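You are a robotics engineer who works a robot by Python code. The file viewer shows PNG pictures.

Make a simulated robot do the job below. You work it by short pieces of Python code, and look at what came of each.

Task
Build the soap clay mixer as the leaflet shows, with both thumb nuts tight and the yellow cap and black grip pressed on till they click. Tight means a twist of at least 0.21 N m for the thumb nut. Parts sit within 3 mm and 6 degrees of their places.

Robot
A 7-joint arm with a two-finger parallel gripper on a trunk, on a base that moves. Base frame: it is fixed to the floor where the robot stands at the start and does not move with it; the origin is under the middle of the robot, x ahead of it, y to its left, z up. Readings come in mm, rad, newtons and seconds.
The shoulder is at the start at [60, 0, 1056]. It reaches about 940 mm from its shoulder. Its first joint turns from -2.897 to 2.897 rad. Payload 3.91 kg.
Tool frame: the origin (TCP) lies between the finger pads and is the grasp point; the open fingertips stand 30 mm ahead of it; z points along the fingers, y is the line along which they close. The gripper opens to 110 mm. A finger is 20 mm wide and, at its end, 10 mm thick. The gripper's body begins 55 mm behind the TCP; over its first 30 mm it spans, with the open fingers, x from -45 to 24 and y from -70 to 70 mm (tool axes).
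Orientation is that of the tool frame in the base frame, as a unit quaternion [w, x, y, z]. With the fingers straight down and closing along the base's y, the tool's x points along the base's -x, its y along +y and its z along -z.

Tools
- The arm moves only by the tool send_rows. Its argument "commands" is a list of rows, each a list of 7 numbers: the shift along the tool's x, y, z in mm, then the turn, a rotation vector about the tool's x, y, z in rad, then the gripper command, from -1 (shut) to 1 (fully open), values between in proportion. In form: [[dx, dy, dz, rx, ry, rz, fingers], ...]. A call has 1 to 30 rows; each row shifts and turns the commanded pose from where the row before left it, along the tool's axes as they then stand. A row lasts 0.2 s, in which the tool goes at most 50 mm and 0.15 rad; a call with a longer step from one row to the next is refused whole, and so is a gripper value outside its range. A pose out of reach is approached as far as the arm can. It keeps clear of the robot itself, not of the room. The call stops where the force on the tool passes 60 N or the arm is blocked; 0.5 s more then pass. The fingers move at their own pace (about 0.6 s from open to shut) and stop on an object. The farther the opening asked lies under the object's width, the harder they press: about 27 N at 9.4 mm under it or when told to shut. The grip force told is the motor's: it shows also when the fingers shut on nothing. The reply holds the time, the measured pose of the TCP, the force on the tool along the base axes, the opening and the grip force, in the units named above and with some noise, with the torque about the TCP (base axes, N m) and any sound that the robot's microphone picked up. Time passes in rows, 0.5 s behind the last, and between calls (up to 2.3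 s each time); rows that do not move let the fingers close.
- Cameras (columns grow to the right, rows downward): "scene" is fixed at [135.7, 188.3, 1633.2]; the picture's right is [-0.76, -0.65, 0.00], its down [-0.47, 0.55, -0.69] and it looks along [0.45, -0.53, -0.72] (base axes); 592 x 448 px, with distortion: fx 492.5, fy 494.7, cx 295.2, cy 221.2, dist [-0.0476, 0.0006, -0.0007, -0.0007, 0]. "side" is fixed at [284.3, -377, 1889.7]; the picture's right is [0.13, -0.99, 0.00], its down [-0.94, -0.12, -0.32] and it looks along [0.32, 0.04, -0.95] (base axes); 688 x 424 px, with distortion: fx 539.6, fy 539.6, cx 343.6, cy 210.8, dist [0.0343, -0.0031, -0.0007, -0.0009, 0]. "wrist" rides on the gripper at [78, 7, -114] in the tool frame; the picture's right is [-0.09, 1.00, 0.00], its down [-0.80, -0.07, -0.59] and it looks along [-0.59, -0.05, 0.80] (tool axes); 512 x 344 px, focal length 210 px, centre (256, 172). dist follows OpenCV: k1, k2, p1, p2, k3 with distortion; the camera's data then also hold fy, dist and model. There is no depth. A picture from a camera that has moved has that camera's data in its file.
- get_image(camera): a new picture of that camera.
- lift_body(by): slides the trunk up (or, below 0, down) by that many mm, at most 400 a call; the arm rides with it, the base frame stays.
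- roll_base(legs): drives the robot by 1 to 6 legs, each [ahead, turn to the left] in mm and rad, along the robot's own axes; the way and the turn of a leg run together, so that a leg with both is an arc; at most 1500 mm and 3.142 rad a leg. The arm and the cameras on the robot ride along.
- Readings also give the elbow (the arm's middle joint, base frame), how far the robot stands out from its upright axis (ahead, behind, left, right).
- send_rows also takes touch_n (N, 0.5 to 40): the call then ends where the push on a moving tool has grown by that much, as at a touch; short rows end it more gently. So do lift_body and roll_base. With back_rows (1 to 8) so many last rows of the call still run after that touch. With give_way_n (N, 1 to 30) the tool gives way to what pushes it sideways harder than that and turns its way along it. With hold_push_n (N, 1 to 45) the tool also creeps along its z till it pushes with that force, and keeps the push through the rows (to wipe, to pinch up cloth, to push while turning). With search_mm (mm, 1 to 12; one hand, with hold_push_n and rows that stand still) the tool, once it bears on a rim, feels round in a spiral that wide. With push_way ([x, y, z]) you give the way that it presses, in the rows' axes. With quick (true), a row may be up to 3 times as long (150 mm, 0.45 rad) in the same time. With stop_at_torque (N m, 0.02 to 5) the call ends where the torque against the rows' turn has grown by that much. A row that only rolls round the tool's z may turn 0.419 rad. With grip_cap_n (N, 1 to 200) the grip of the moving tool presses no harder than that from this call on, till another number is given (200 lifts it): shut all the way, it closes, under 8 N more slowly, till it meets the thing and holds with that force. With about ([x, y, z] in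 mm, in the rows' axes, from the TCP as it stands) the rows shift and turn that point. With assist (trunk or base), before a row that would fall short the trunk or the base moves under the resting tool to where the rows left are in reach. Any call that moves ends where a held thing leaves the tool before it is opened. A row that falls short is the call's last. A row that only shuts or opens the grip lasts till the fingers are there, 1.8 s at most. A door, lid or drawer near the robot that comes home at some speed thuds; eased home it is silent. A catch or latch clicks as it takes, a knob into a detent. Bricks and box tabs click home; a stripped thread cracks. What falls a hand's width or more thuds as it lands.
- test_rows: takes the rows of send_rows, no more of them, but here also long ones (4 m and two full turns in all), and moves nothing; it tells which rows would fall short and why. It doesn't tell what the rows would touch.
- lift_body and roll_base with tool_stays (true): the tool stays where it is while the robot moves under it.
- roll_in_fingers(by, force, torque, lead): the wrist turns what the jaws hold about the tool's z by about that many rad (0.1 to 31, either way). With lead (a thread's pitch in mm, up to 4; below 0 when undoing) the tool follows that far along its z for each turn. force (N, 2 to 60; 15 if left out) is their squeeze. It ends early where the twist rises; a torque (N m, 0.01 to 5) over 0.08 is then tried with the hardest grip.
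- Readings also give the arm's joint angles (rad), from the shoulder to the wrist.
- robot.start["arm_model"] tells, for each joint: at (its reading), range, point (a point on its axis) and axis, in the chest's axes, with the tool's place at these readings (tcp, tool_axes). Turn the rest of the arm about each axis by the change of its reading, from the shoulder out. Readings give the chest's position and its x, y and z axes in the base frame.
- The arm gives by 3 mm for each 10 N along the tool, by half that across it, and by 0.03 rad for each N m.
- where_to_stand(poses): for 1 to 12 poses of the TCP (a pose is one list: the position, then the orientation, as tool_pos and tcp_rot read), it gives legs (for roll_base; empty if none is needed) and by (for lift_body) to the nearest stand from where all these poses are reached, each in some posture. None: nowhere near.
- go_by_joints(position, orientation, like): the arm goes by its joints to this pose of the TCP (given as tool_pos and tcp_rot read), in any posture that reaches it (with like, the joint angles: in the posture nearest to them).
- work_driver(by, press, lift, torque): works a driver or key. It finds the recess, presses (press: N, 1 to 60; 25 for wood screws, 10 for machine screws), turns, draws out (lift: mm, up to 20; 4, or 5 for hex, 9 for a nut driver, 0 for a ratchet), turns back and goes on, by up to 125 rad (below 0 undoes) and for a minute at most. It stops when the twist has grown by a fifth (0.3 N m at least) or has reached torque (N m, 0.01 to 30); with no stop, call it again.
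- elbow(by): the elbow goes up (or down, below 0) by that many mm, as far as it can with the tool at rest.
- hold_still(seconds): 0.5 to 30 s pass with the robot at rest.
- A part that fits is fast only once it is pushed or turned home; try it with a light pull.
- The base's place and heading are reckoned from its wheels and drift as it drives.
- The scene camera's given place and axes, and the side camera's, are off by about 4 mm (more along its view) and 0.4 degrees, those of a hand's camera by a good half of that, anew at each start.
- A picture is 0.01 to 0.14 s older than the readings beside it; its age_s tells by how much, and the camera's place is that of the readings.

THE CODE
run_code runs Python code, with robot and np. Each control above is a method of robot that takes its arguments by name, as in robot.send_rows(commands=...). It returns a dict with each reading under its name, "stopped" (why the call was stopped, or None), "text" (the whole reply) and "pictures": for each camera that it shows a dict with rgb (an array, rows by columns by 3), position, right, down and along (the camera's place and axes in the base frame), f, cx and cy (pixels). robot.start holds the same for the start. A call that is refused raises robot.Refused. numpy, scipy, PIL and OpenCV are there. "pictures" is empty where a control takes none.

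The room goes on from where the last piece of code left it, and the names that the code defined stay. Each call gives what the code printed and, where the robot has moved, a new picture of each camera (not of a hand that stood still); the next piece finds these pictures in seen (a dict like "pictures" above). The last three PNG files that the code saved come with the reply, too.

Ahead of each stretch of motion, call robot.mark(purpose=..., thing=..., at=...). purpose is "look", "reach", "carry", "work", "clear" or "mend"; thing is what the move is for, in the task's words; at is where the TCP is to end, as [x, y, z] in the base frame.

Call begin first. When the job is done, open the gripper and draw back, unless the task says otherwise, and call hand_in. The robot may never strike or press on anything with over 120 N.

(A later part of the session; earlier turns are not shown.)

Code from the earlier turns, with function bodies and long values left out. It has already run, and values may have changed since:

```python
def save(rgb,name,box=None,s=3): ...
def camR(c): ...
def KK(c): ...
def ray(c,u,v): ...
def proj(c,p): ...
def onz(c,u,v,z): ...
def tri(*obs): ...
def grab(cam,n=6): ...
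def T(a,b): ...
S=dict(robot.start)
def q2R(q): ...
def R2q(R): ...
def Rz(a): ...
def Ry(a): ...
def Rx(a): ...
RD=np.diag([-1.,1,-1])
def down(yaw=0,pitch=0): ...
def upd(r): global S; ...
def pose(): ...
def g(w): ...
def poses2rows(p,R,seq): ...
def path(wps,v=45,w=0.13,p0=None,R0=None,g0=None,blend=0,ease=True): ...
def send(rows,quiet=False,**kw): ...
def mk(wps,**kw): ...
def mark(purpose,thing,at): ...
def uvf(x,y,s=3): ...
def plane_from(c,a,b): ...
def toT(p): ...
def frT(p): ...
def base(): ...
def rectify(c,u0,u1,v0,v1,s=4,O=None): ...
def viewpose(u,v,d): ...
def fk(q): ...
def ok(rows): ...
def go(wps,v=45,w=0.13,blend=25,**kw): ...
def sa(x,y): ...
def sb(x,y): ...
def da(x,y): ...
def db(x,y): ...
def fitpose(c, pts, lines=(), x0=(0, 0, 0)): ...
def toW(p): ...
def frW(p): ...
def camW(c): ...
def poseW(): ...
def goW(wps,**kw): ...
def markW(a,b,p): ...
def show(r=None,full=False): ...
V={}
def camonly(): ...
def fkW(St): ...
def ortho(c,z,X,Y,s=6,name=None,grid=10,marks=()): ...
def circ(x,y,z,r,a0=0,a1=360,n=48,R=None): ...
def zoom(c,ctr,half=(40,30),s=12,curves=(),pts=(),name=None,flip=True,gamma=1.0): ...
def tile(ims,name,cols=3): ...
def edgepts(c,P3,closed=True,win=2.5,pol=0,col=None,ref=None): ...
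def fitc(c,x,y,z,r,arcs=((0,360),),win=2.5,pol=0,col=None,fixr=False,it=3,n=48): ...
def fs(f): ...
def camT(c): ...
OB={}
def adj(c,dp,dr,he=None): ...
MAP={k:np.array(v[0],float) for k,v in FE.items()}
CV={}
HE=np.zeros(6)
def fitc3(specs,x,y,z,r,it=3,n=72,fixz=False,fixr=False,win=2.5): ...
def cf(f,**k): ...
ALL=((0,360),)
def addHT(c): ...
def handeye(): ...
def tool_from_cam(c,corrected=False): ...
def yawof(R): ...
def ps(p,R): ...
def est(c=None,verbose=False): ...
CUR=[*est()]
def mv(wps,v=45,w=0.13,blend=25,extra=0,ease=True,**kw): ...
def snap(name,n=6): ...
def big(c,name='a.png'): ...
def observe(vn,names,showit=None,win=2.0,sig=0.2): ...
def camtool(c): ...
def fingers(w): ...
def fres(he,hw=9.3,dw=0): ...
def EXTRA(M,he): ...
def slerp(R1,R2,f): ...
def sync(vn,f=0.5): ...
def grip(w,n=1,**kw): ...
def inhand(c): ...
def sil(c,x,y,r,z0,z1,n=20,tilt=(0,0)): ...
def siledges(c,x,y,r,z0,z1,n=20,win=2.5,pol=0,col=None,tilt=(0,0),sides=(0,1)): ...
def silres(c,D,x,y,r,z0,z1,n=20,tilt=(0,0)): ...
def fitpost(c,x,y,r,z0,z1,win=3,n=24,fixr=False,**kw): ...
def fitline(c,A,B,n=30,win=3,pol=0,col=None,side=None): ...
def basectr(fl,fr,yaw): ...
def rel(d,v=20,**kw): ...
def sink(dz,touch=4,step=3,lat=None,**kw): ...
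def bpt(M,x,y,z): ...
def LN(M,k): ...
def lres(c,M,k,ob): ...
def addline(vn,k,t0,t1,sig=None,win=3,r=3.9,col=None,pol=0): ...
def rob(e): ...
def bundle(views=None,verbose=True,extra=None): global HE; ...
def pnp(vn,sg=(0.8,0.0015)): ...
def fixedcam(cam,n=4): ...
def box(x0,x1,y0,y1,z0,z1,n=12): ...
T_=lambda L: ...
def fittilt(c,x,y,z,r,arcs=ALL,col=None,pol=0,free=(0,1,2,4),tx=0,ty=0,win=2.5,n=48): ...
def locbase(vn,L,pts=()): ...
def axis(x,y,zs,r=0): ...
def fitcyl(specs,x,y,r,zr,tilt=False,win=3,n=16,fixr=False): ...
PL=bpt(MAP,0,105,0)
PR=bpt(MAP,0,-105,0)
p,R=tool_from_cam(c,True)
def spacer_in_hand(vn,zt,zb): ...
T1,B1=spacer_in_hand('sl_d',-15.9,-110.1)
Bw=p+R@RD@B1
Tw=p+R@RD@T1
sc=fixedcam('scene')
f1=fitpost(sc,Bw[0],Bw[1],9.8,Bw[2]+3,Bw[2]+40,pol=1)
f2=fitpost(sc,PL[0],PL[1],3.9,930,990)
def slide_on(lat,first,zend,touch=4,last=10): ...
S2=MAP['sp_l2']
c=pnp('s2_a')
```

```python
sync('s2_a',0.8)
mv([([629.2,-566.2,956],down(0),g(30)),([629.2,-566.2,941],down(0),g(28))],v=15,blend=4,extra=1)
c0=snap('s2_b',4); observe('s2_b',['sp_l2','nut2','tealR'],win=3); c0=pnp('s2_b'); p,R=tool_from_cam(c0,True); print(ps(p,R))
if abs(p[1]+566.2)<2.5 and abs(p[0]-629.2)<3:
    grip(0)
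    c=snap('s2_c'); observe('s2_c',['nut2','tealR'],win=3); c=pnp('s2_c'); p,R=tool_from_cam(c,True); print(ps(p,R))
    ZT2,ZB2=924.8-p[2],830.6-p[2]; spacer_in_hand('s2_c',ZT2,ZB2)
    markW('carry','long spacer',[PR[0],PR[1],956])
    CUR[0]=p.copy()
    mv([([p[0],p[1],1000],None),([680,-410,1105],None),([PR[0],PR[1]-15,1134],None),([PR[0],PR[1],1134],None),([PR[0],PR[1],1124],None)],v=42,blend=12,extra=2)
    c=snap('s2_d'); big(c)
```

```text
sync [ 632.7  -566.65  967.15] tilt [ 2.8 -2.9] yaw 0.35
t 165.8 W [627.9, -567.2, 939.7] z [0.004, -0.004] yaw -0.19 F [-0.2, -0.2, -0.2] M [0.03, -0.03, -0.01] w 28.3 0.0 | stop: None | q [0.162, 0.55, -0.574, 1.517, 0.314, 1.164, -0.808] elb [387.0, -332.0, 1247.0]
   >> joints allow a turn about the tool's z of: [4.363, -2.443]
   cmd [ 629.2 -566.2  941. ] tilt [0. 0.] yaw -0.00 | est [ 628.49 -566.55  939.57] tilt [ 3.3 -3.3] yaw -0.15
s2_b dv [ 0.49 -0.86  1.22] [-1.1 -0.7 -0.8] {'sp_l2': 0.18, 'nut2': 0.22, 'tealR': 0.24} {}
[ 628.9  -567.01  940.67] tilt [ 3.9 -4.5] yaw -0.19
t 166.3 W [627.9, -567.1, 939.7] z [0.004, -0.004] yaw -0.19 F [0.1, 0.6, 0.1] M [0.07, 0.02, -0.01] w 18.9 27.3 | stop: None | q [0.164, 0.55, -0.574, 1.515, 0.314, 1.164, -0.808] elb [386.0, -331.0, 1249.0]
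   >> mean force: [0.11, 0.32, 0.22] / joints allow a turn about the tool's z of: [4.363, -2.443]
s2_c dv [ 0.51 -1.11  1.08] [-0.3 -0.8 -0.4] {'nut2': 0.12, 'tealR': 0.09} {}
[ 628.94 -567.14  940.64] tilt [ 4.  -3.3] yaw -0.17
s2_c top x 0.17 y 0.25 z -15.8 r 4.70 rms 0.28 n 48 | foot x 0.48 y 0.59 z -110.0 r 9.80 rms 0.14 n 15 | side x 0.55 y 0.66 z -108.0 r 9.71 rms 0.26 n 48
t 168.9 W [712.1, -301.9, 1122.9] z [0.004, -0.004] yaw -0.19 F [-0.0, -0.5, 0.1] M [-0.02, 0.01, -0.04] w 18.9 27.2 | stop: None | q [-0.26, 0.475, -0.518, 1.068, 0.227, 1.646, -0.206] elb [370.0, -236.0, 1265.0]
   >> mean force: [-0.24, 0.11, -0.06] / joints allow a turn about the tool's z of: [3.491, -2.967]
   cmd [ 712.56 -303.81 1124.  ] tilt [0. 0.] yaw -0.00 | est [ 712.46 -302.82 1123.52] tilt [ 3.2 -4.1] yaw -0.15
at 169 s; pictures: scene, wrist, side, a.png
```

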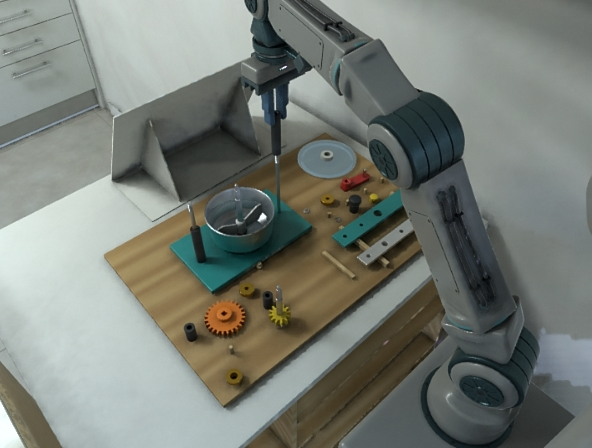

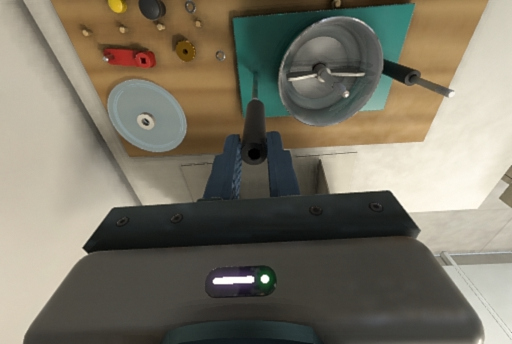

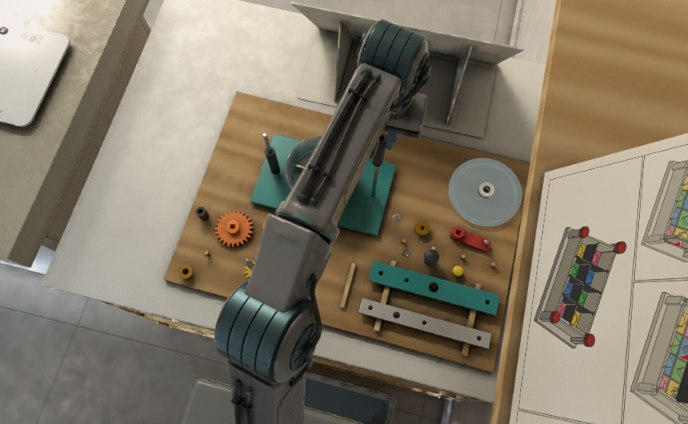

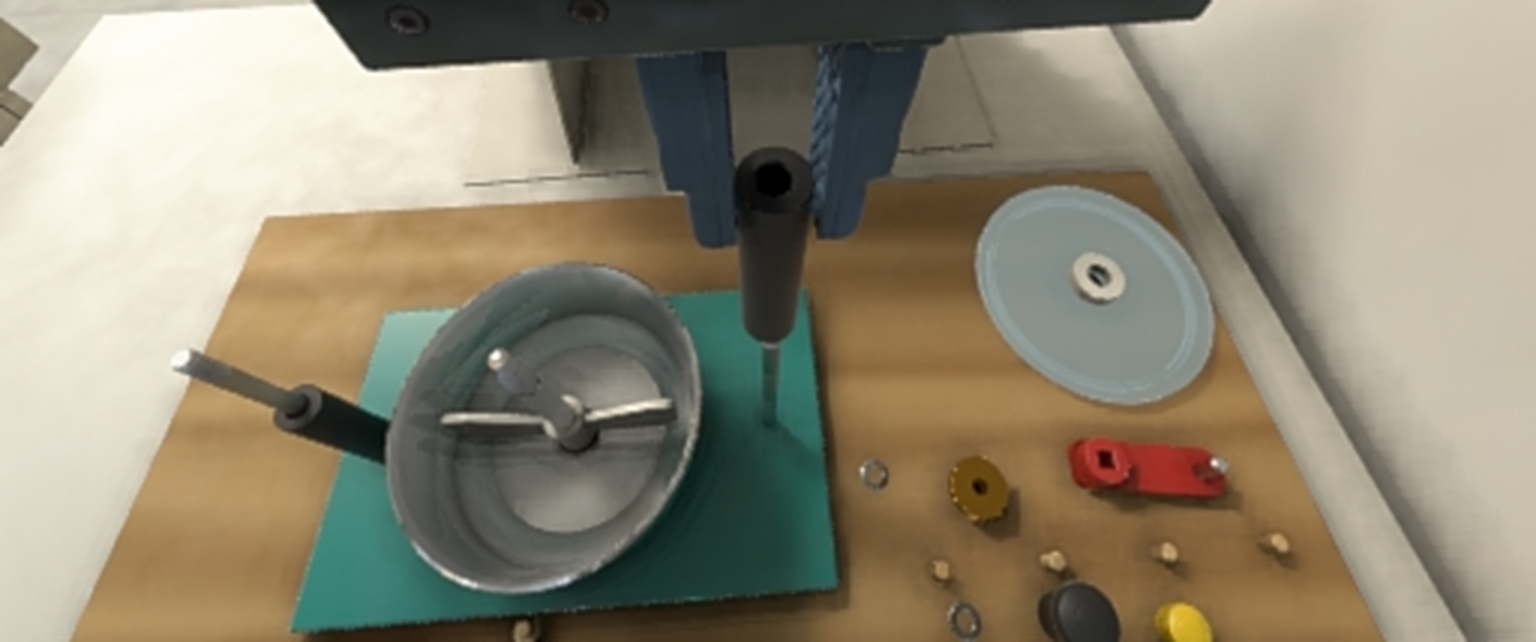

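```python
c,cvs=locbase('s2_d',[('pR',865,960),('pL',955,990),('eN',.02,.97),('eR',.03,.95),('eL',.03,.3)],['nut2','wash1','lid'])
p,R=tool_from_cam(c,True)
T1,B1=spacer_in_hand('s2_d',ZT2,ZB2)
Bw=p+R@RD@B1; Tw=p+R@RD@T1; print('foot',Bw,'top',Tw,'post',PR)
sc=fixedcam('scene')
f1=fitpost(sc,Bw[0],Bw[1],9.8,Bw[2]+3,Bw[2]+40,pol=1); f2=fitpost(sc,PR[0],PR[1],3.9,930,990); print('scene: spacer-post across view',f1['nn'],f1['nn']@(np.array([f1['x']-f2['x'],f1['y']-f2['y']])),'predicted',f1['nn']@(Bw-PR)[:2])
d=(PR-Bw)[:2]; print(d)
if np.abs(d).max()<3:
    CUR[0]=p.copy(); print(slide_on(d,22,955.0))
    c=snap('s2_e'); big(c)
```

```text
s2_d dv [ 0.24  0.54 -0.2 ] [ 0.6 -0.4  0.1] {'nut2': 0.03, 'wash1': 0.29, 'lid': 0.08} {'pR': 0.21, 'pL': 0.0, 'eN': 0.24, 'eR': 0.32, 'eL': 0.17}
tool [ 712.56 -302.61 1123.76] tilt [ 1.8 -4.3] yaw -0.14
s2_d top x 0.45 y 0.31 z -15.8 r 4.75 rms 0.31 n 48 | foot x 0.60 y 0.68 z -110.0 r 9.80 rms 0.13 n 18 | side x 0.66 y 0.51 z -108.0 r 9.35 rms 0.14 n 48
foot [ 713.365 -302.581 1013.716] top [ 713.039 -302.365 1107.915] post [ 712.562 -303.809  844.806]
scene: spacer-post across view [0.645 0.764] 0.40536594256716885 predicted 1.4561939512794646
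[-0.802 -1.228]
t 171.1 W [710.9, -304.1, 1102.6] z [0.004, -0.004] yaw -0.19 F [0.3, 0.6, -0.5] M [0.02, 0.02, 0.0] w 18.9 27.3 | stop: None | q [-0.272, 0.463, -0.515, 1.152, 0.22, 1.576, -0.211] elb [366.0, -235.0, 1269.0]
   >> joints allow a turn about the tool's z of: [3.491, -2.967]
   cmd [ 711.76 -303.84 1101.76] tilt [0. 0.] yaw -0.00 | est [ 711.49 -303.65 1102.19] tilt [ 3.3 -3.7] yaw -0.12
t 172.9 W [710.8, -303.8, 964.4] z [0.004, -0.004] yaw -0.19 F [0.4, 0.3, -0.5] M [0.0, 0.0, -0.01] w 18.9 27.0 | stop: None | q [-0.305, 0.504, -0.506, 1.489, 0.25, 1.21, -0.25] elb [378.0, -231.0, 1257.0]
   >> joints allow a turn about the tool's z of: [3.84, -2.967]
   cmd [ 711.76 -303.84  964.56] tilt [0. 0.] yaw -0.00 | est [ 711.56 -303.73  964.8 ] tilt [ 3.8 -4.3] yaw -0.18
t 174.8 W [710.7, -304.7, 954.8] z [0.004, -0.004] yaw -0.19 F [0.5, 0.3, -0.1] M [-0.02, 0.0, 0.03] w 18.9 27.2 | stop: stopped in row 6: the force on the tool changed by as much as was asked; the commanded pose now lies on the row's line, as far along as the tool got | q [-0.302, 0.511, -0.501, 1.504, 0.253, 1.187, -0.253] elb [379.0, -227.0, 1258.0]
   >> joints allow a turn about the tool's z of: [3.84, -3.665] / stopped in row 6: the force on the tool changed by as much as was asked; the commanded pose now lies on the row's line, as far along as the tool got
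   cmd [ 711.76 -303.84  950.56] tilt [0. 0.] yaw -0.00 | est [ 711.49 -304.42  955.08] tilt [ 3.8 -3.8] yaw -0.16
True
at 175 s; pictures: scene, wrist, side, a.png
```

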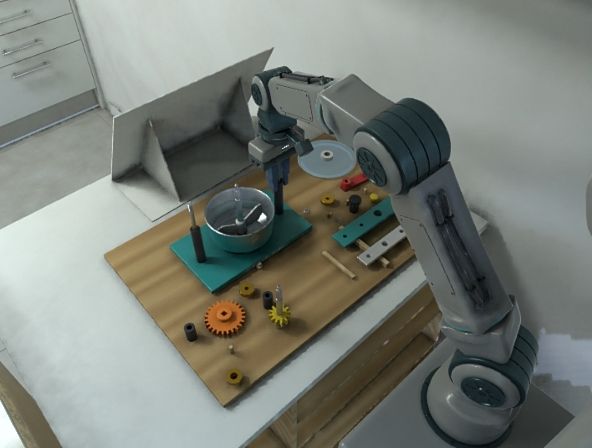

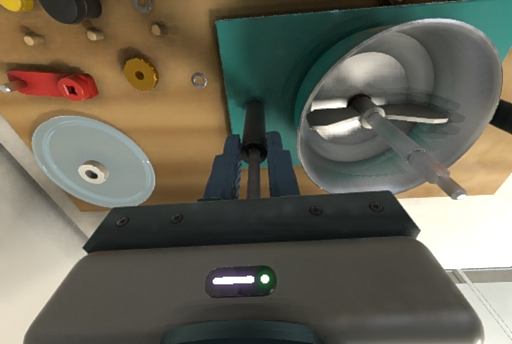

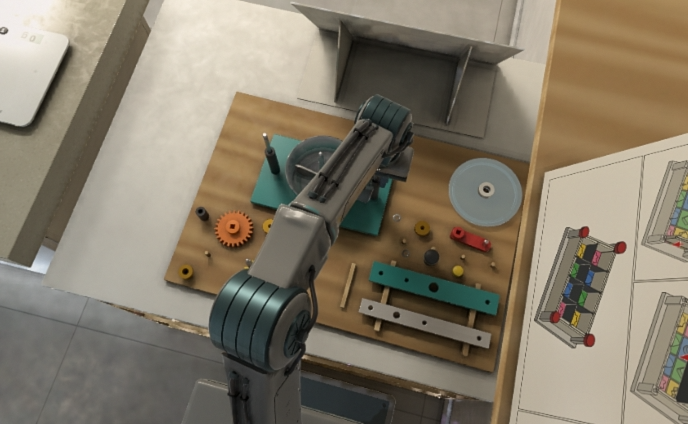

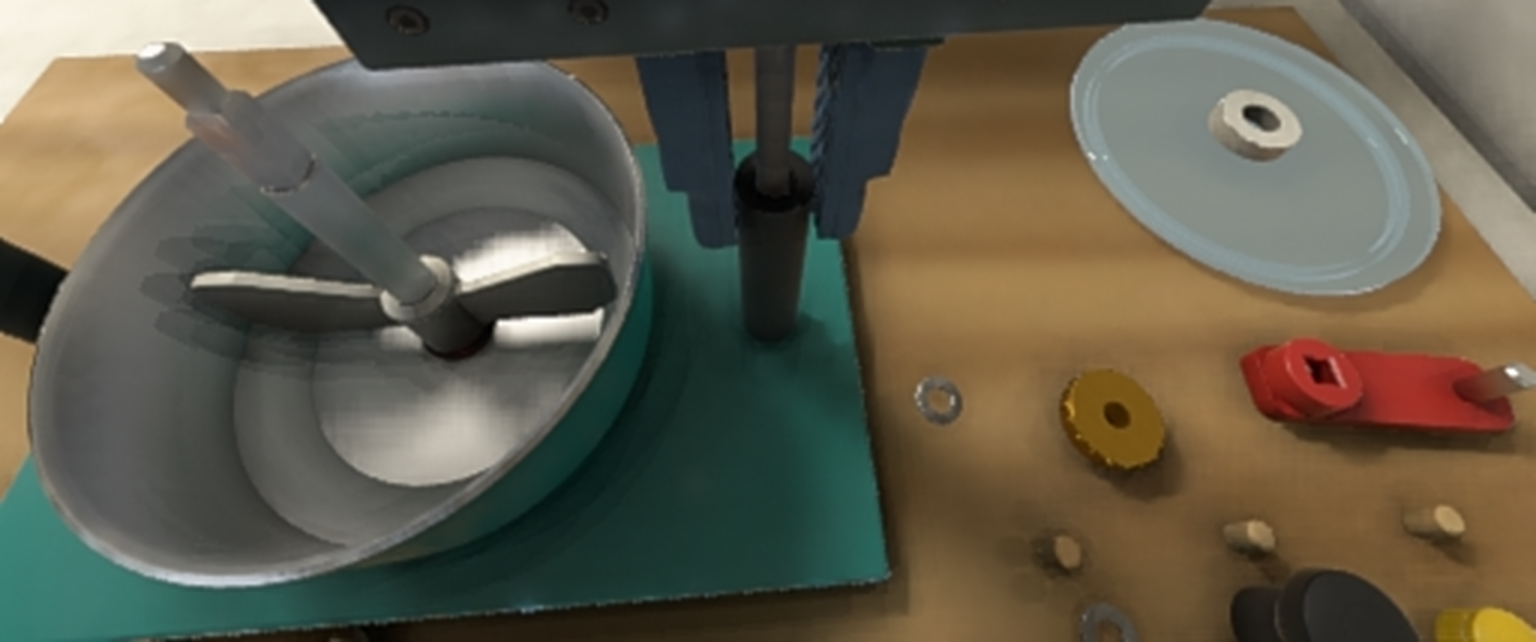

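```python
locbase('s2_e',[('eN',.02,.6),('eR',.03,.75)],['nut2','wash1','lid'])
locbase('sl_e',[('eN',.1,.97),('eL',.03,.6)],['wash1'])
LD=MAP['lid']
markW('clear','long spacer',[712,-304,1050])
grip(30,1)
Rk=CUR[1].copy()
mv([([712,-304.2,1035],None,g(34))],v=40,ease=False)
markW('reach','lid',[LD[0],LD[1],874])
mv([([714,-310,1054],None,g(36)),([750,-420,1020],None,g(42)),([LD[0],LD[1],950],None,g(44)),([LD[0],LD[1],905],None,g(44))],v=48,blend=20,extra=1)
c=snap('lid_a'); big(c)
```

```text
s2_e dv [0.27 0.94 0.59] [ 0.3 -0.4 -0.8] {'nut2': 0.09, 'wash1': 0.17, 'lid': 0.04} {'eN': 0.24, 'eR': 0.51}
tool [ 711.79 -304.    955.21] tilt [ 3.6 -3.3] yaw -0.14
sl_e dv [ 0.51 -0.02 -0.18] [ 0.2 -0.4  0.5] {'wash1': 0.14} {'eN': 0.1, 'eL': 0.55}
tool [718.26 -94.73 955.06] tilt [-2.2 -0.9] yaw -0.06
t 175.4 W [710.7, -304.7, 954.8] z [0.004, -0.004] yaw -0.19 F [0.7, 0.1, 1.0] M [0.02, 0.02, -0.02] w 29.7 0.0 | stop: None | q [-0.304, 0.511, -0.501, 1.504, 0.253, 1.187, -0.253] elb [379.0, -227.0, 1258.0]
   >> mean force: [0.11, 0.36, 0.49] / joints allow a turn about the tool's z of: [3.84, -3.665]
t 176.5 W [711.8, -304.8, 1035.2] z [0.0, 0.002] yaw -0.19 F [-0.2, 0.2, 0.6] M [0.01, -0.0, 0.0] w 34.3 0.1 | stop: None | q [-0.288, 0.466, -0.503, 1.337, 0.223, 1.395, -0.225] elb [367.0, -234.0, 1265.0]
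   >> joints allow a turn about the tool's z of: [3.665, -2.967]
   cmd [ 712.  -304.2 1035. ] tilt [ 3.8 -3.8] yaw -0.16 | est [ 711.76 -304.06 1034.96] tilt [0.3 1.6] yaw -0.14
t 178.8 W [779.4, -525.5, 904.9] z [0.004, -0.002] yaw 0.04 F [-0.6, 0.0, 0.1] M [0.0, 0.02, -0.01] w 44.0 0.0 | stop: None | q [0.168, 0.897, -0.475, 0.967, 0.374, 1.346, -0.579] elb [481.0, -346.0, 1147.0]
   >> joints allow a turn about the tool's z of: [3.84, -2.618]
   cmd [ 779.37 -526.67  905.  ] tilt [ 3.8 -3.8] yaw -0.16 | est [ 779.02 -526.01  904.16] tilt [ 3.2 -3.2] yaw -0.05
at 179 s; pictures: scene, wrist, side, a.png
```

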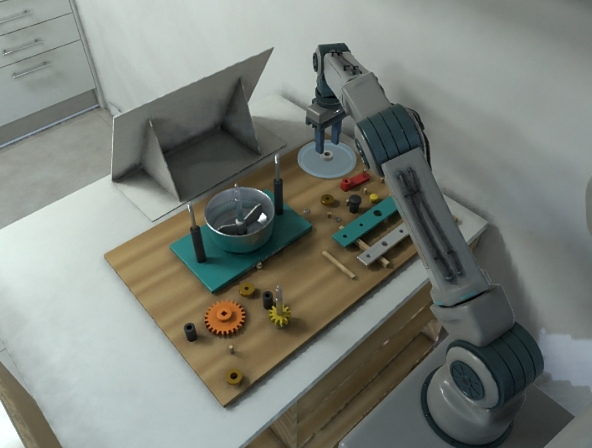

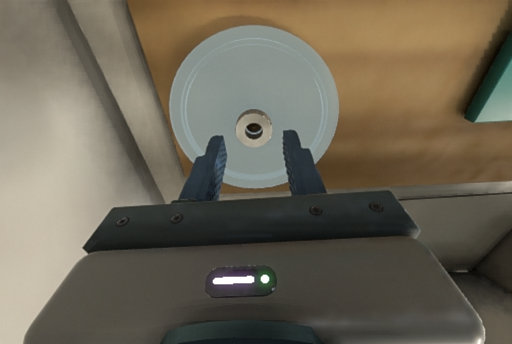

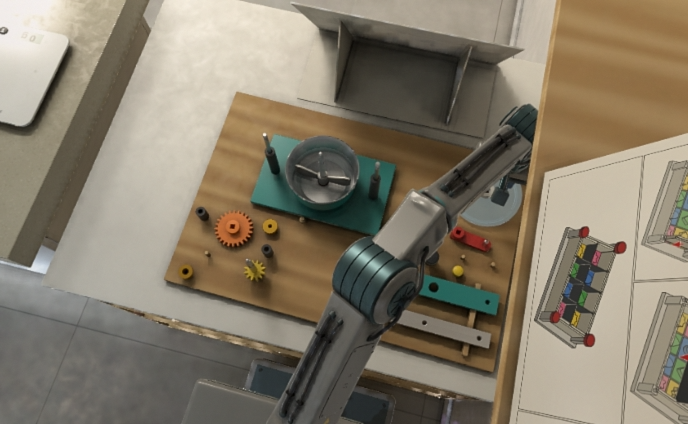

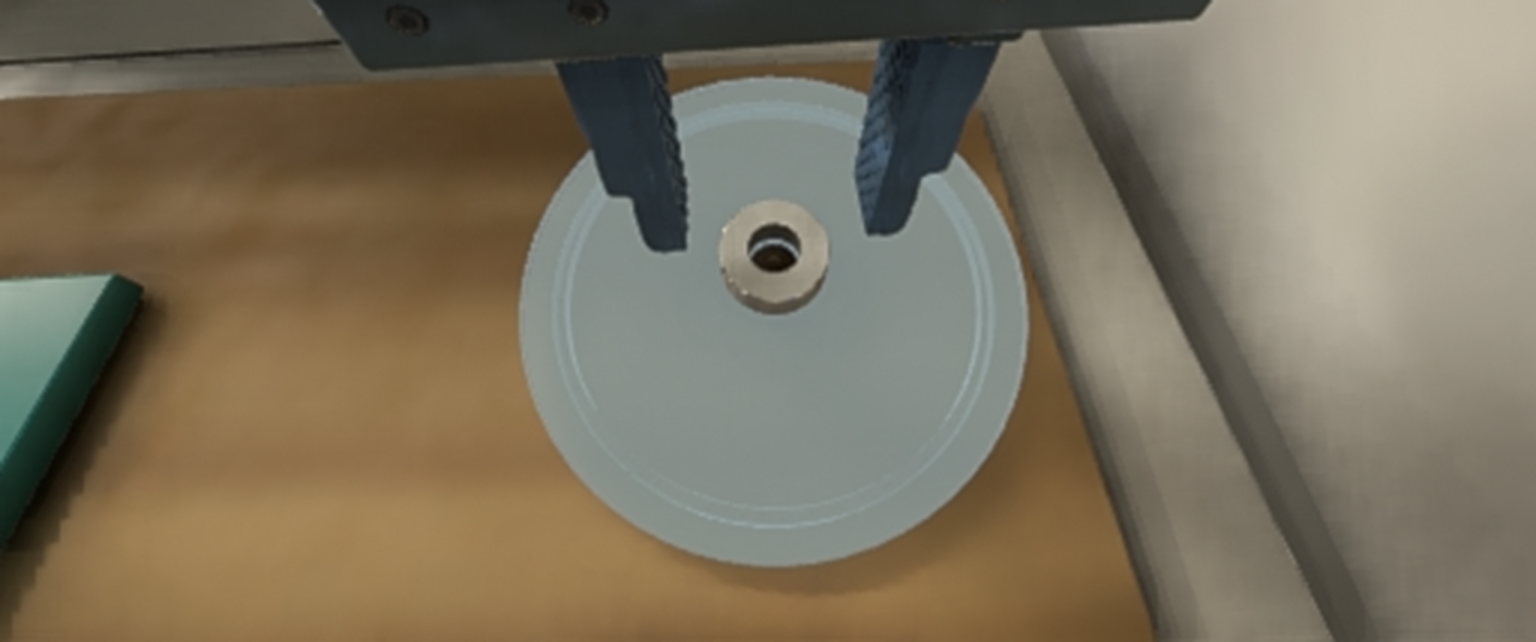

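```python
observe('lid_a',['lid'],win=3); addline('lid_a','eR',.62,.97); c=pnp('lid_a')
disc=fitc3([(c,((35,325),),(1,0,-1)),(CV['s2_d'],ALL,(1,0,-1)),(CV['s2_e'],ALL,(1,0,-1)),(CV['sl_d'],ALL,(1,0,-1)),(CV['sc0'],ALL,(1,0,-1))],LD[0],LD[1],840,74.5,win=3); print('disc',fs(disc))
hub=fitc3([(c,((-90,90),),-1),(CV['s2_d'],((-130,50),),-1),(CV['s2_e'],((-140,30),),-1)],LD[0],LD[1],852,15); print('hub',fs(hub))
print('hole',fs(fitc(c,*LD,7.3,pol=1)))
sp=[(CV['s2_e'],915,948),(CV['sl_e'],915,948),(CV['pad_g'],915,948)]
P_,e,cvs=fitcyl(sp,714,-198.8,5.9,930); print(P_,e)
sp2=[(CV['s2_e'],979,988),(CV['sl_e'],979,988)]
P2,e,cvs2=fitcyl(sp2,714,-198.8,3.9,985); print(P2,e)
rimf=fitc3([(CV['s2_e'],((100,330),),-1),(CV['sl_e'],((30,260),),-1),(CV['pad_g'],((40,320),),-1)],714,-198.8,924,71.3); print('rim',fs(rimf))
tile([zoom(CV['s2_e'],(425,165),(50,45),8,[cvs[0],cvs2[0],axis(*P_[:2],range(900,1000,10))]),zoom(CV['sl_e'],(100,175),(50,45),8,[cvs[1],cvs2[1],axis(*P_[:2],range(900,1000,10))])],'a.png')
```

```text
lid_a dv [ 0.45 -0.09 -0.57] [-0.6 -0.1  0. ] {'lid': 0.04} {'eR': 0.13}
disc x 780.23 y -527.20 z 838.2 r 76.32 rms 0.45 n 330
hub x 779.42 y -526.59 z 851.8 r 15.77 rms 0.15 n 106
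hole x 779.34 y -526.71 z 851.9 r 7.65 rms 0.13 n 45
[ 713.821 -198.576    6.056    0.       0.   ] 0.15863149539595392
[ 713.763 -198.493    3.528    0.       0.   ] 0.1641933518472166
rim x 713.56 y -198.37 z 920.0 r 71.72 rms 0.29 n 133
at 179 s; pictures: a.png
```

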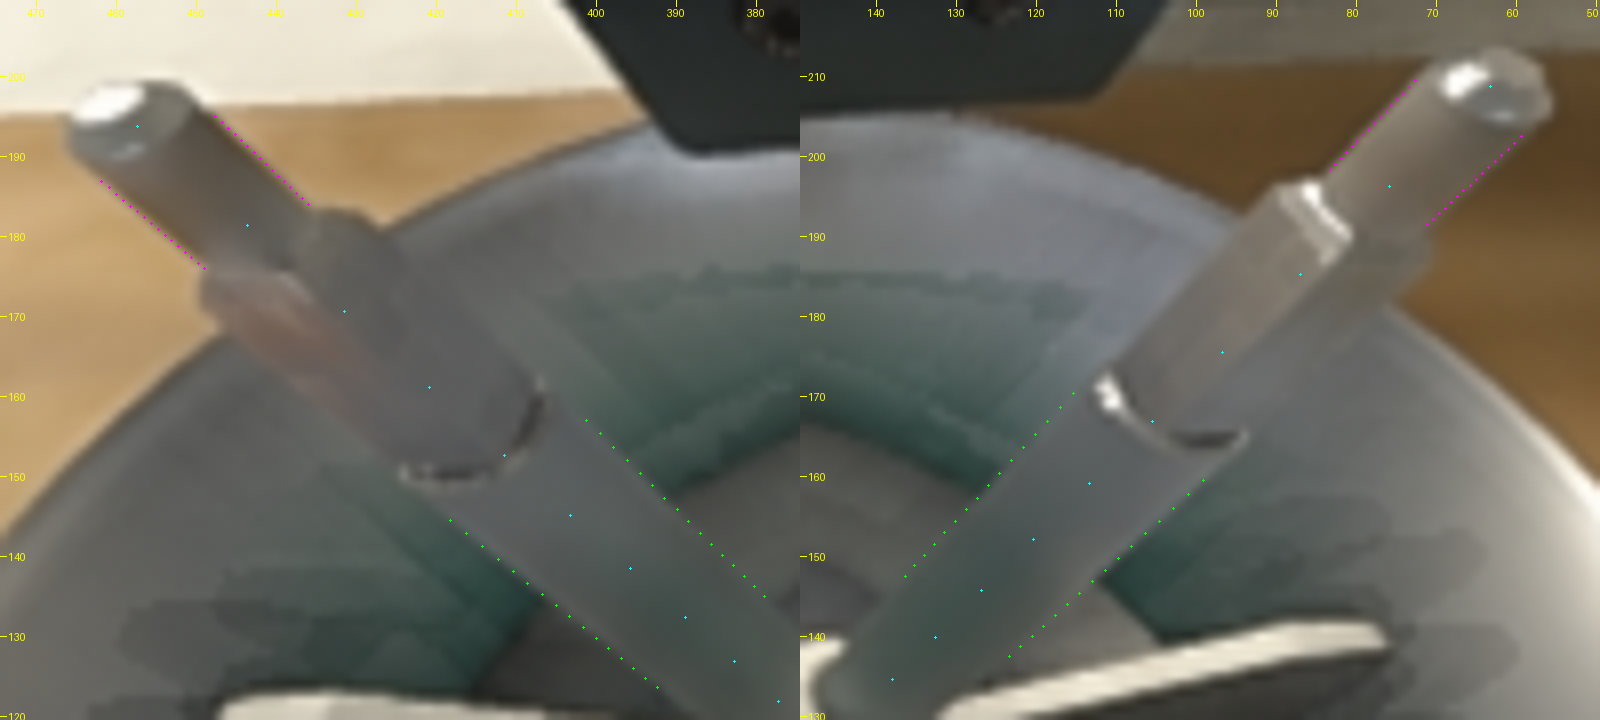

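```python
p,R=tool_from_cam(c,True); CUR[0]=p.copy(); CUR[1]=slerp(CUR[1],R,0.5)
mv([([779.4,-526.7,885],down(0),g(42)),([779.4,-526.7,874],down(0),g(40))],v=14,blend=4,extra=1)
if abs(S['ft_force'][2])<3:
    grip(0)
    c=snap('lid_b'); ch=inhand(V['lid_b']); e=est(); ZL=851.9-e[0][2]
    print('hole in hand',fs(fitc(ch,0,0,ZL,7.6,pol=1)))
    markW('carry','lid',[713.8,-198.6,958])
    mv([([779.4,-526.7,960],None),([765,-470,1045],None),([735,-330,1075],None),([713.8,-198.6,1072],None),([713.8,-198.6,1040],None)],v=40,blend=16,extra=2)
    c=snap('lid_c'); big(c)
```

```text
t 180.0 W [778.4, -524.6, 874.2] z [-0.006, 0.002] yaw -0.07 F [0.5, 0.8, -0.2] M [0.0, 0.0, 0.02] w 40.1 0.1 | stop: None | q [0.169, 0.925, -0.461, 1.002, 0.379, 1.293, -0.586] elb [483.0, -349.0, 1141.0]
   >> joints allow a turn about the tool's z of: [3.84, -2.793]
   cmd [ 779.4 -526.7  874. ] tilt [0. 0.] yaw -0.00 | est [ 779.08 -525.65  873.05] tilt [-4.2  1.9] yaw -0.09
t 180.5 W [778.1, -524.8, 874.3] z [-0.006, 0.002] yaw -0.07 F [-0.4, 0.4, -0.5] M [-0.04, 0.07, -0.04] w 31.2 27.0 | stop: None | q [0.169, 0.925, -0.461, 1.002, 0.379, 1.293, -0.586] elb [483.0, -349.0, 1141.0]
   >> mean force: [-0.06, 0.5, 0.14] / joints allow a turn about the tool's z of: [3.84, -2.793]
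hole in hand x -0.94 y -0.15 z -21.2 r 7.73 rms 0.14 n 44
t 183.8 W [713.0, -199.0, 1040.5] z [-0.006, 0.002] yaw -0.07 F [0.2, -0.6, -0.7] M [-0.0, -0.03, 0.03] w 31.2 27.0 | stop: None | q [-0.438, 0.476, -0.45, 1.295, 0.206, 1.419, -0.016] elb [361.0, -201.0, 1261.0]
   >> mean force: [0.29, 0.11, -1.67] / joints allow a turn about the tool's z of: [3.491, -3.142]
   cmd [ 713.8 -198.6 1040. ] tilt [0. 0.] yaw -0.00 | est [ 713.95 -198.97 1040.44] tilt [-4.8  2.5] yaw -0.11
at 184 s; pictures: scene, wrist, side, a.png
```

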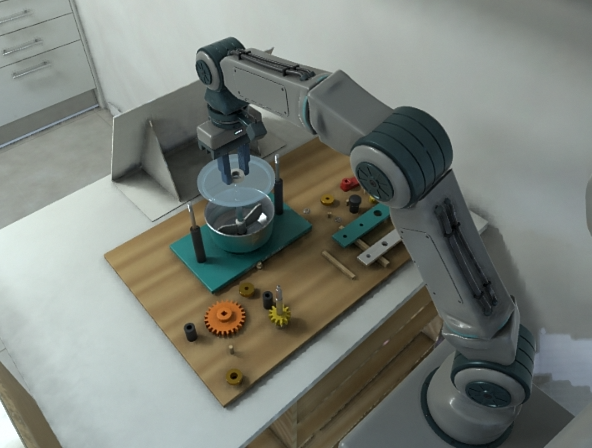

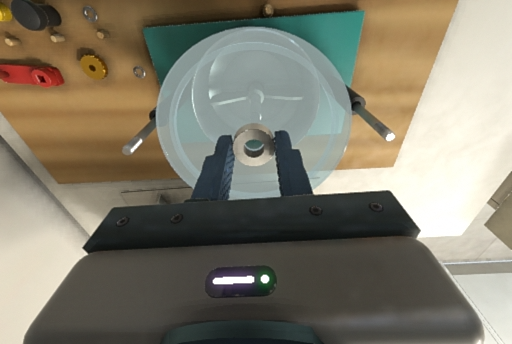

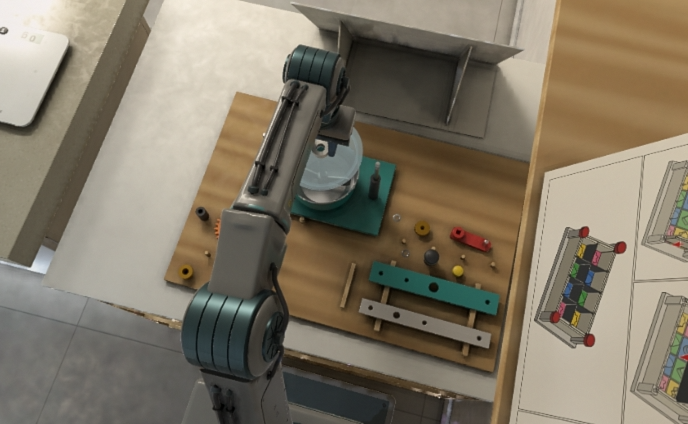

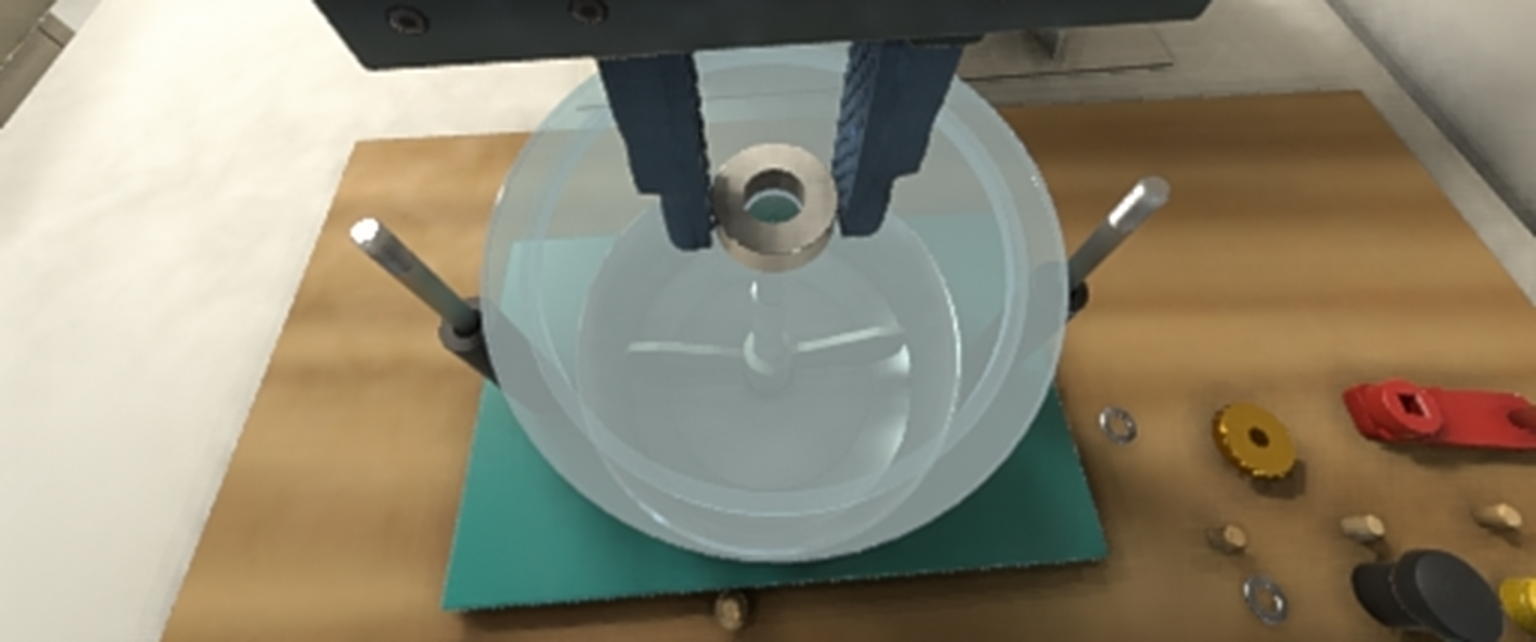

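```python
c,cvs=locbase('lid_c',[('pL',952,988),('pR',955,988),('eN',.02,.97),('eR',.03,.3),('eL',.03,.35)],['nut2','wash1'])
p,R=tool_from_cam(c,True)
for vn in('lid_b','lid_c'):
    ch=inhand(V[vn]); P1,e,_=fittilt(ch,-1,0,-34,75.5,arcs=((70,290),),col=(1,0,-1) if vn=='lid_b' else None,free=(0,1,3,4,5),n=90,win=3); print(vn,P1,e)
fh=fitc(ch,0,0,ZL,7.6,pol=1); print(fs(fh))
Hw=p+R@RD@[fh['x'],fh['y'],ZL]; d=np.array([713.75,-198.5])-Hw[:2]; print(Hw,d)
```

```text
lid_c dv [ 0.02 -0.14 -0.61] [-0.8  0.1  0.8] {'nut2': 0.04, 'wash1': 0.22} {'pL': 0.02, 'pR': 0.03, 'eN': 0.16, 'eR': 0.36, 'eL': 0.3}
tool [ 713.77 -199.25 1040.71] tilt [-4.6  1.9] yaw -0.12
lid_b [  0.097  -0.329 -34.      0.043  -0.293  75.585] 0.14281615509407133
lid_c [  0.113  -0.201 -34.     -0.136  -0.474  75.495] 0.1390718656178687
x -0.94 y -0.09 z -21.2 r 7.73 rms 0.14 n 46
[ 712.733 -199.303 1019.499] [1.017 0.803]
at 184 s; pictures: none, as the robot has not moved
```

```python
CUR[0]=p.copy()
r=mv([(CUR[0]+[0.7,0.7,-6],None),(CUR[0]+[0.7,0.7,-48],None)],v=14,blend=3)
if np.abs(r['ft_force']).max()<4:
    sink(41,touch=4,step=3.5)
c=snap('lid_d'); big(c)
```

```text
t 185.2 W [714.5, -198.8, 992.0] z [-0.006, 0.002] yaw -0.07 F [0.2, 0.2, -1.2] M [0.0, 0.0, 0.02] w 31.2 27.3 | stop: None | q [-0.463, 0.501, -0.473, 1.401, 0.232, 1.299, -0.038] elb [370.0, -193.0, 1259.0]
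   >> joints allow a turn about the tool's z of: [3.491, -3.316]
   cmd [ 714.47 -198.55  992.71] tilt [0. 0.] yaw -0.00 | est [ 714.73 -198.23  992.06] tilt [-5.1  2.3] yaw -0.11
t 188.3 W [713.2, -199.5, 957.0] z [-0.006, 0.002] yaw -0.07 F [0.8, 0.7, 0.3] M [-0.02, 0.0, 0.0] w 31.2 27.1 | stop: stopped in row 12: the force on the tool changed by as much as was asked; the commanded pose now lies on the row's line, as far along as the tool got | q [-0.459, 0.524, -0.457, 1.47, 0.241, 1.208, -0.049] elb [374.0, -192.0, 1253.0]
   >> joints allow a turn about the tool's z of: [3.665, -3.316] / stopped in row 12: the force on the tool changed by as much as was asked; the commanded pose now lies on the row's line, as far along as the tool got
   cmd [ 714.47 -198.55  951.71] tilt [0. 0.] yaw -0.00 | est [ 714.1  -198.33  956.41] tilt [-4.6  2.4] yaw -0.05
at 188 s; pictures: scene, wrist, side, a.png
```

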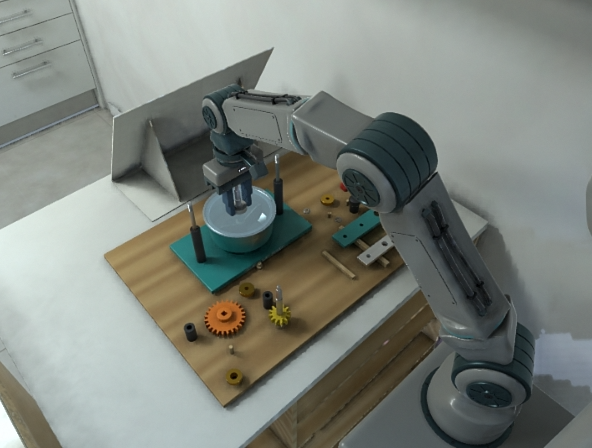

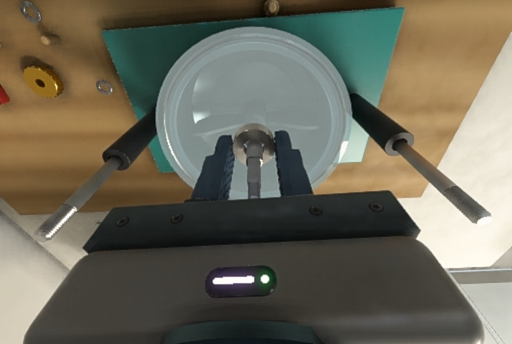

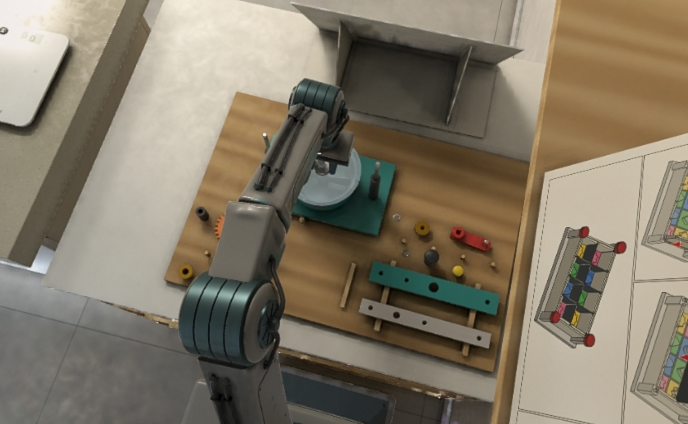

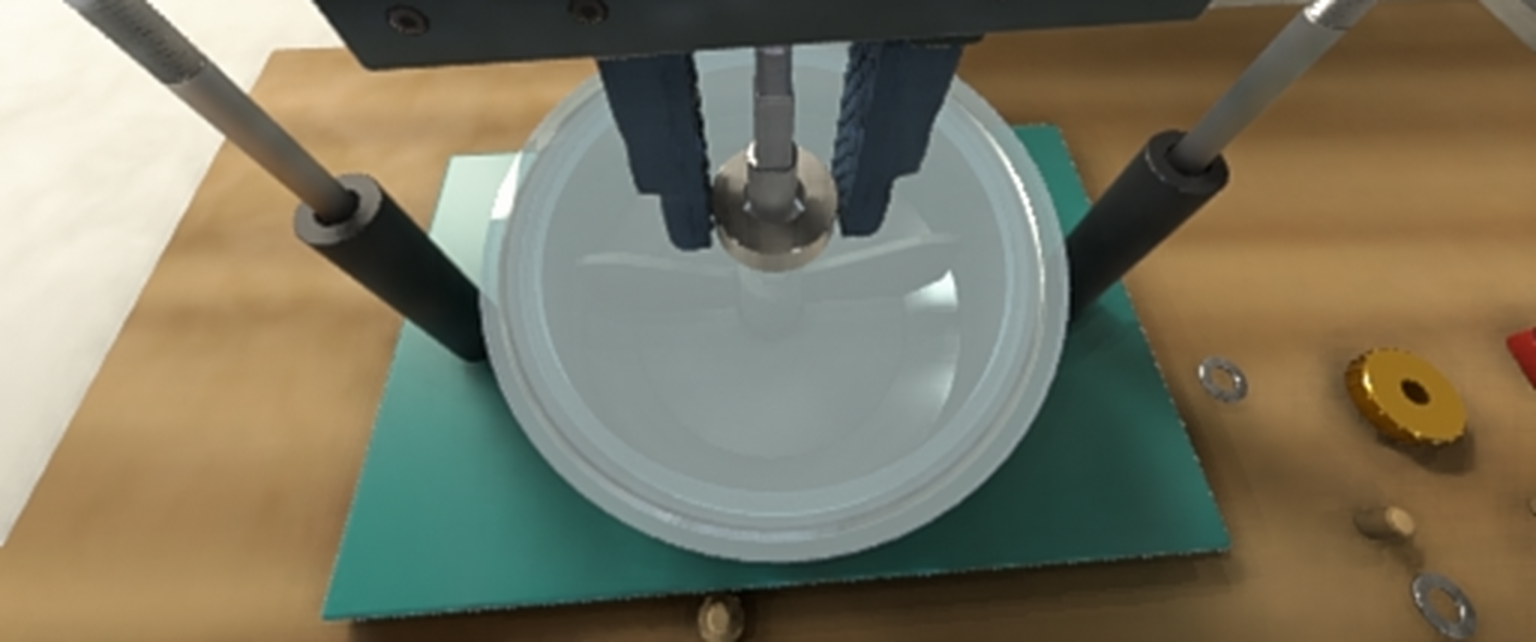

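```python
observe('s2_a',['sp_l2']); OB.pop(('s2_a','tealC'),None)
bundle(verbose=False); print('HE',HE[:3],HE[3:]*1000,'base',MAP['base'],MAP['basep'])
cap,e=tri((CV['sl_a'],*uvf(770,420+390)),(CV['s2_a'],*uvf(589,440+390)),(CV['red_a'],*uvf(1289,193+390)),(CV['sc0'],*sb(658,537)),(CV['sd0'],*db(708,782))); print('cap',cap,e)
kn,e=tri((CV['sl_a'],*uvf(592,391+390)),(CV['s2_a'],*uvf(393,409+390)),(CV['red_a'],*uvf(1118,128+390)),(CV['sc0'],*sb(526,552)),(CV['sd0'],*db(550,697))); print('knob',kn,e)
print(MAP['tealL'],MAP['tealC'],MAP['tealR'])
ims=[]
for vn in('sl_a','red_a','red_b'):
    ims.append(zoom(CV[vn],cap,(25,25),10,[axis(cap[0],cap[1],range(830,851,5)),circ(*cap,10)]))
for vn in('sl_a','red_a','red_b'):
    ims.append(zoom(CV[vn],kn-[0,0,12],(36,36),7,[axis(kn[0],kn[1],range(830,876,5)),circ(*kn,15)],gamma=.6))
tile(ims,'a.png',3)
```

```text
HE [ 2.294 -1.807 -0.401] [-3.994 -2.155 -1.399] base [ 715.03 -198.89  844.72] [ -1.463 134.386  79.992]
cap [ 600.219 -501.29   842.861] [0.6, 0.3, 0.2, 0.3, 0.9]
knob [ 609.7   -443.601  866.684] [0.8, 0.7, 0.7, 0.4, 0.9]
[ 557.138 -355.295  850.413] [ 554.44  -460.221  850.42 ] [ 551.709 -565.283  850.418]
at 188 s; pictures: a.png
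```

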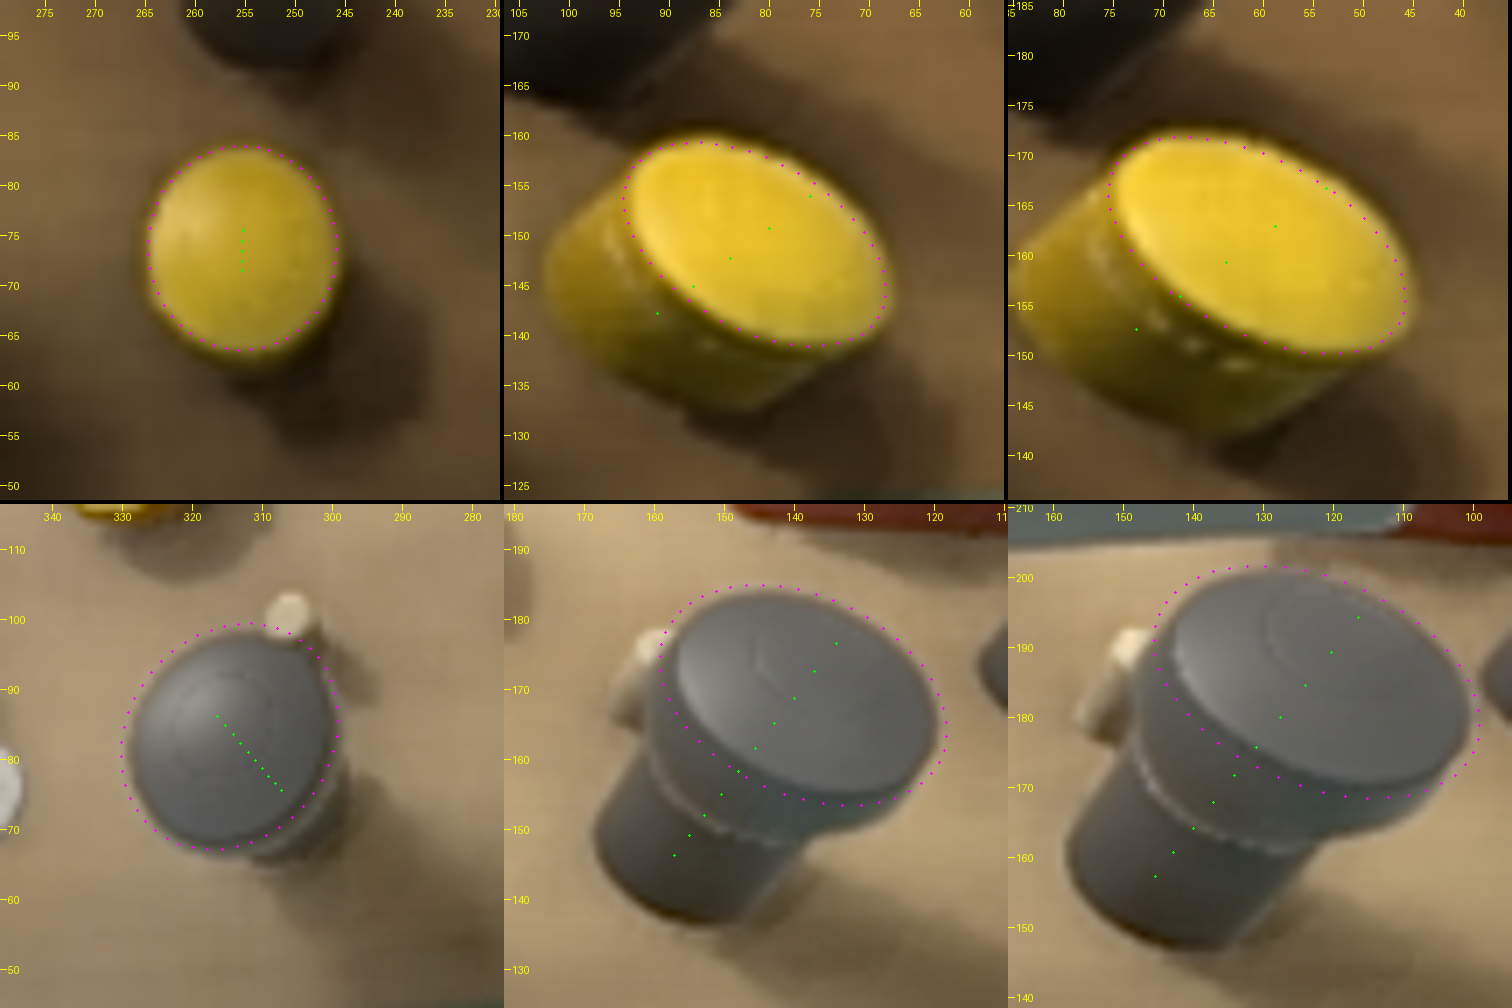

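```python
markW('clear','lid',[714,-198.5,1030])
grip(44,1)
Rk=CUR[1].copy()
mv([([714,-198.4,1020],None,g(46))],v=40,ease=False)
TY=90+np.degrees(np.arctan2(MAP['tealR'][0]-MAP['tealL'][0],MAP['tealL'][1]-MAP['tealR'][1])); print(TY)
TG=MAP['tealC']+(MAP['tealR']-MAP['tealC'])*27/105
markW('reach','teal bar',[TG[0],TG[1],875])
mv([([708,-200,1040],down(5),g(48)),([640,-270,1040],down(35),g(50)),([TG[0],TG[1],960],down(TY),g(52)),([TG[0],TG[1],905],down(TY),g(50))],v=45,w=0.14,blend=20,extra=1)
c=snap('teal_a'); big(c)
```

```text
t 188.8 W [713.2, -199.4, 956.8] z [-0.006, 0.002] yaw -0.07 F [-0.4, 0.1, -0.5] M [-0.01, 0.0, 0.03] w 44.2 0.1 | stop: None | q [-0.459, 0.524, -0.457, 1.47, 0.241, 1.208, -0.049] elb [374.0, -192.0, 1253.0]
   >> mean force: [0.14, -0.2, 0.28] / joints allow a turn about the tool's z of: [3.665, -3.316]
t 189.9 W [713.2, -200.0, 1021.5] z [-0.004, 0.002] yaw -0.07 F [0.1, 0.4, 0.3] M [-0.01, 0.0, 0.01] w 45.5 0.1 | stop: None | q [-0.45, 0.48, -0.461, 1.346, 0.213, 1.365, -0.026] elb [362.0, -197.0, 1260.0]
   >> joints allow a turn about the tool's z of: [3.491, -3.142]
   cmd [ 714.  -198.4 1020. ] tilt [-4.6  2.4] yaw -0.05 | est [ 713.71 -199.93 1021.21] tilt [-2.2  1.5] yaw -0.08
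88.51926923707364
t 193.3 W [554.1, -486.5, 905.5] z [0.004, 0.001] yaw 88.62 F [-0.2, 0.9, -0.1] M [-0.0, -0.01, -0.02] w 50.4 0.0 | stop: None | q [0.122, 0.305, -0.445, 1.95, 0.169, 0.918, -2.215] elb [310.0, -307.0, 1294.0]
   >> joints allow a turn about the tool's z of: [6.109, -0.873]
   cmd [ 553.74 -487.24  905.  ] tilt [0. 0.] yaw 88.52 | est [ 553.9  -486.78  905.33] tilt [4.8 2.2] yaw 88.56
at 193 s; pictures: scene, wrist, side, a.png
```

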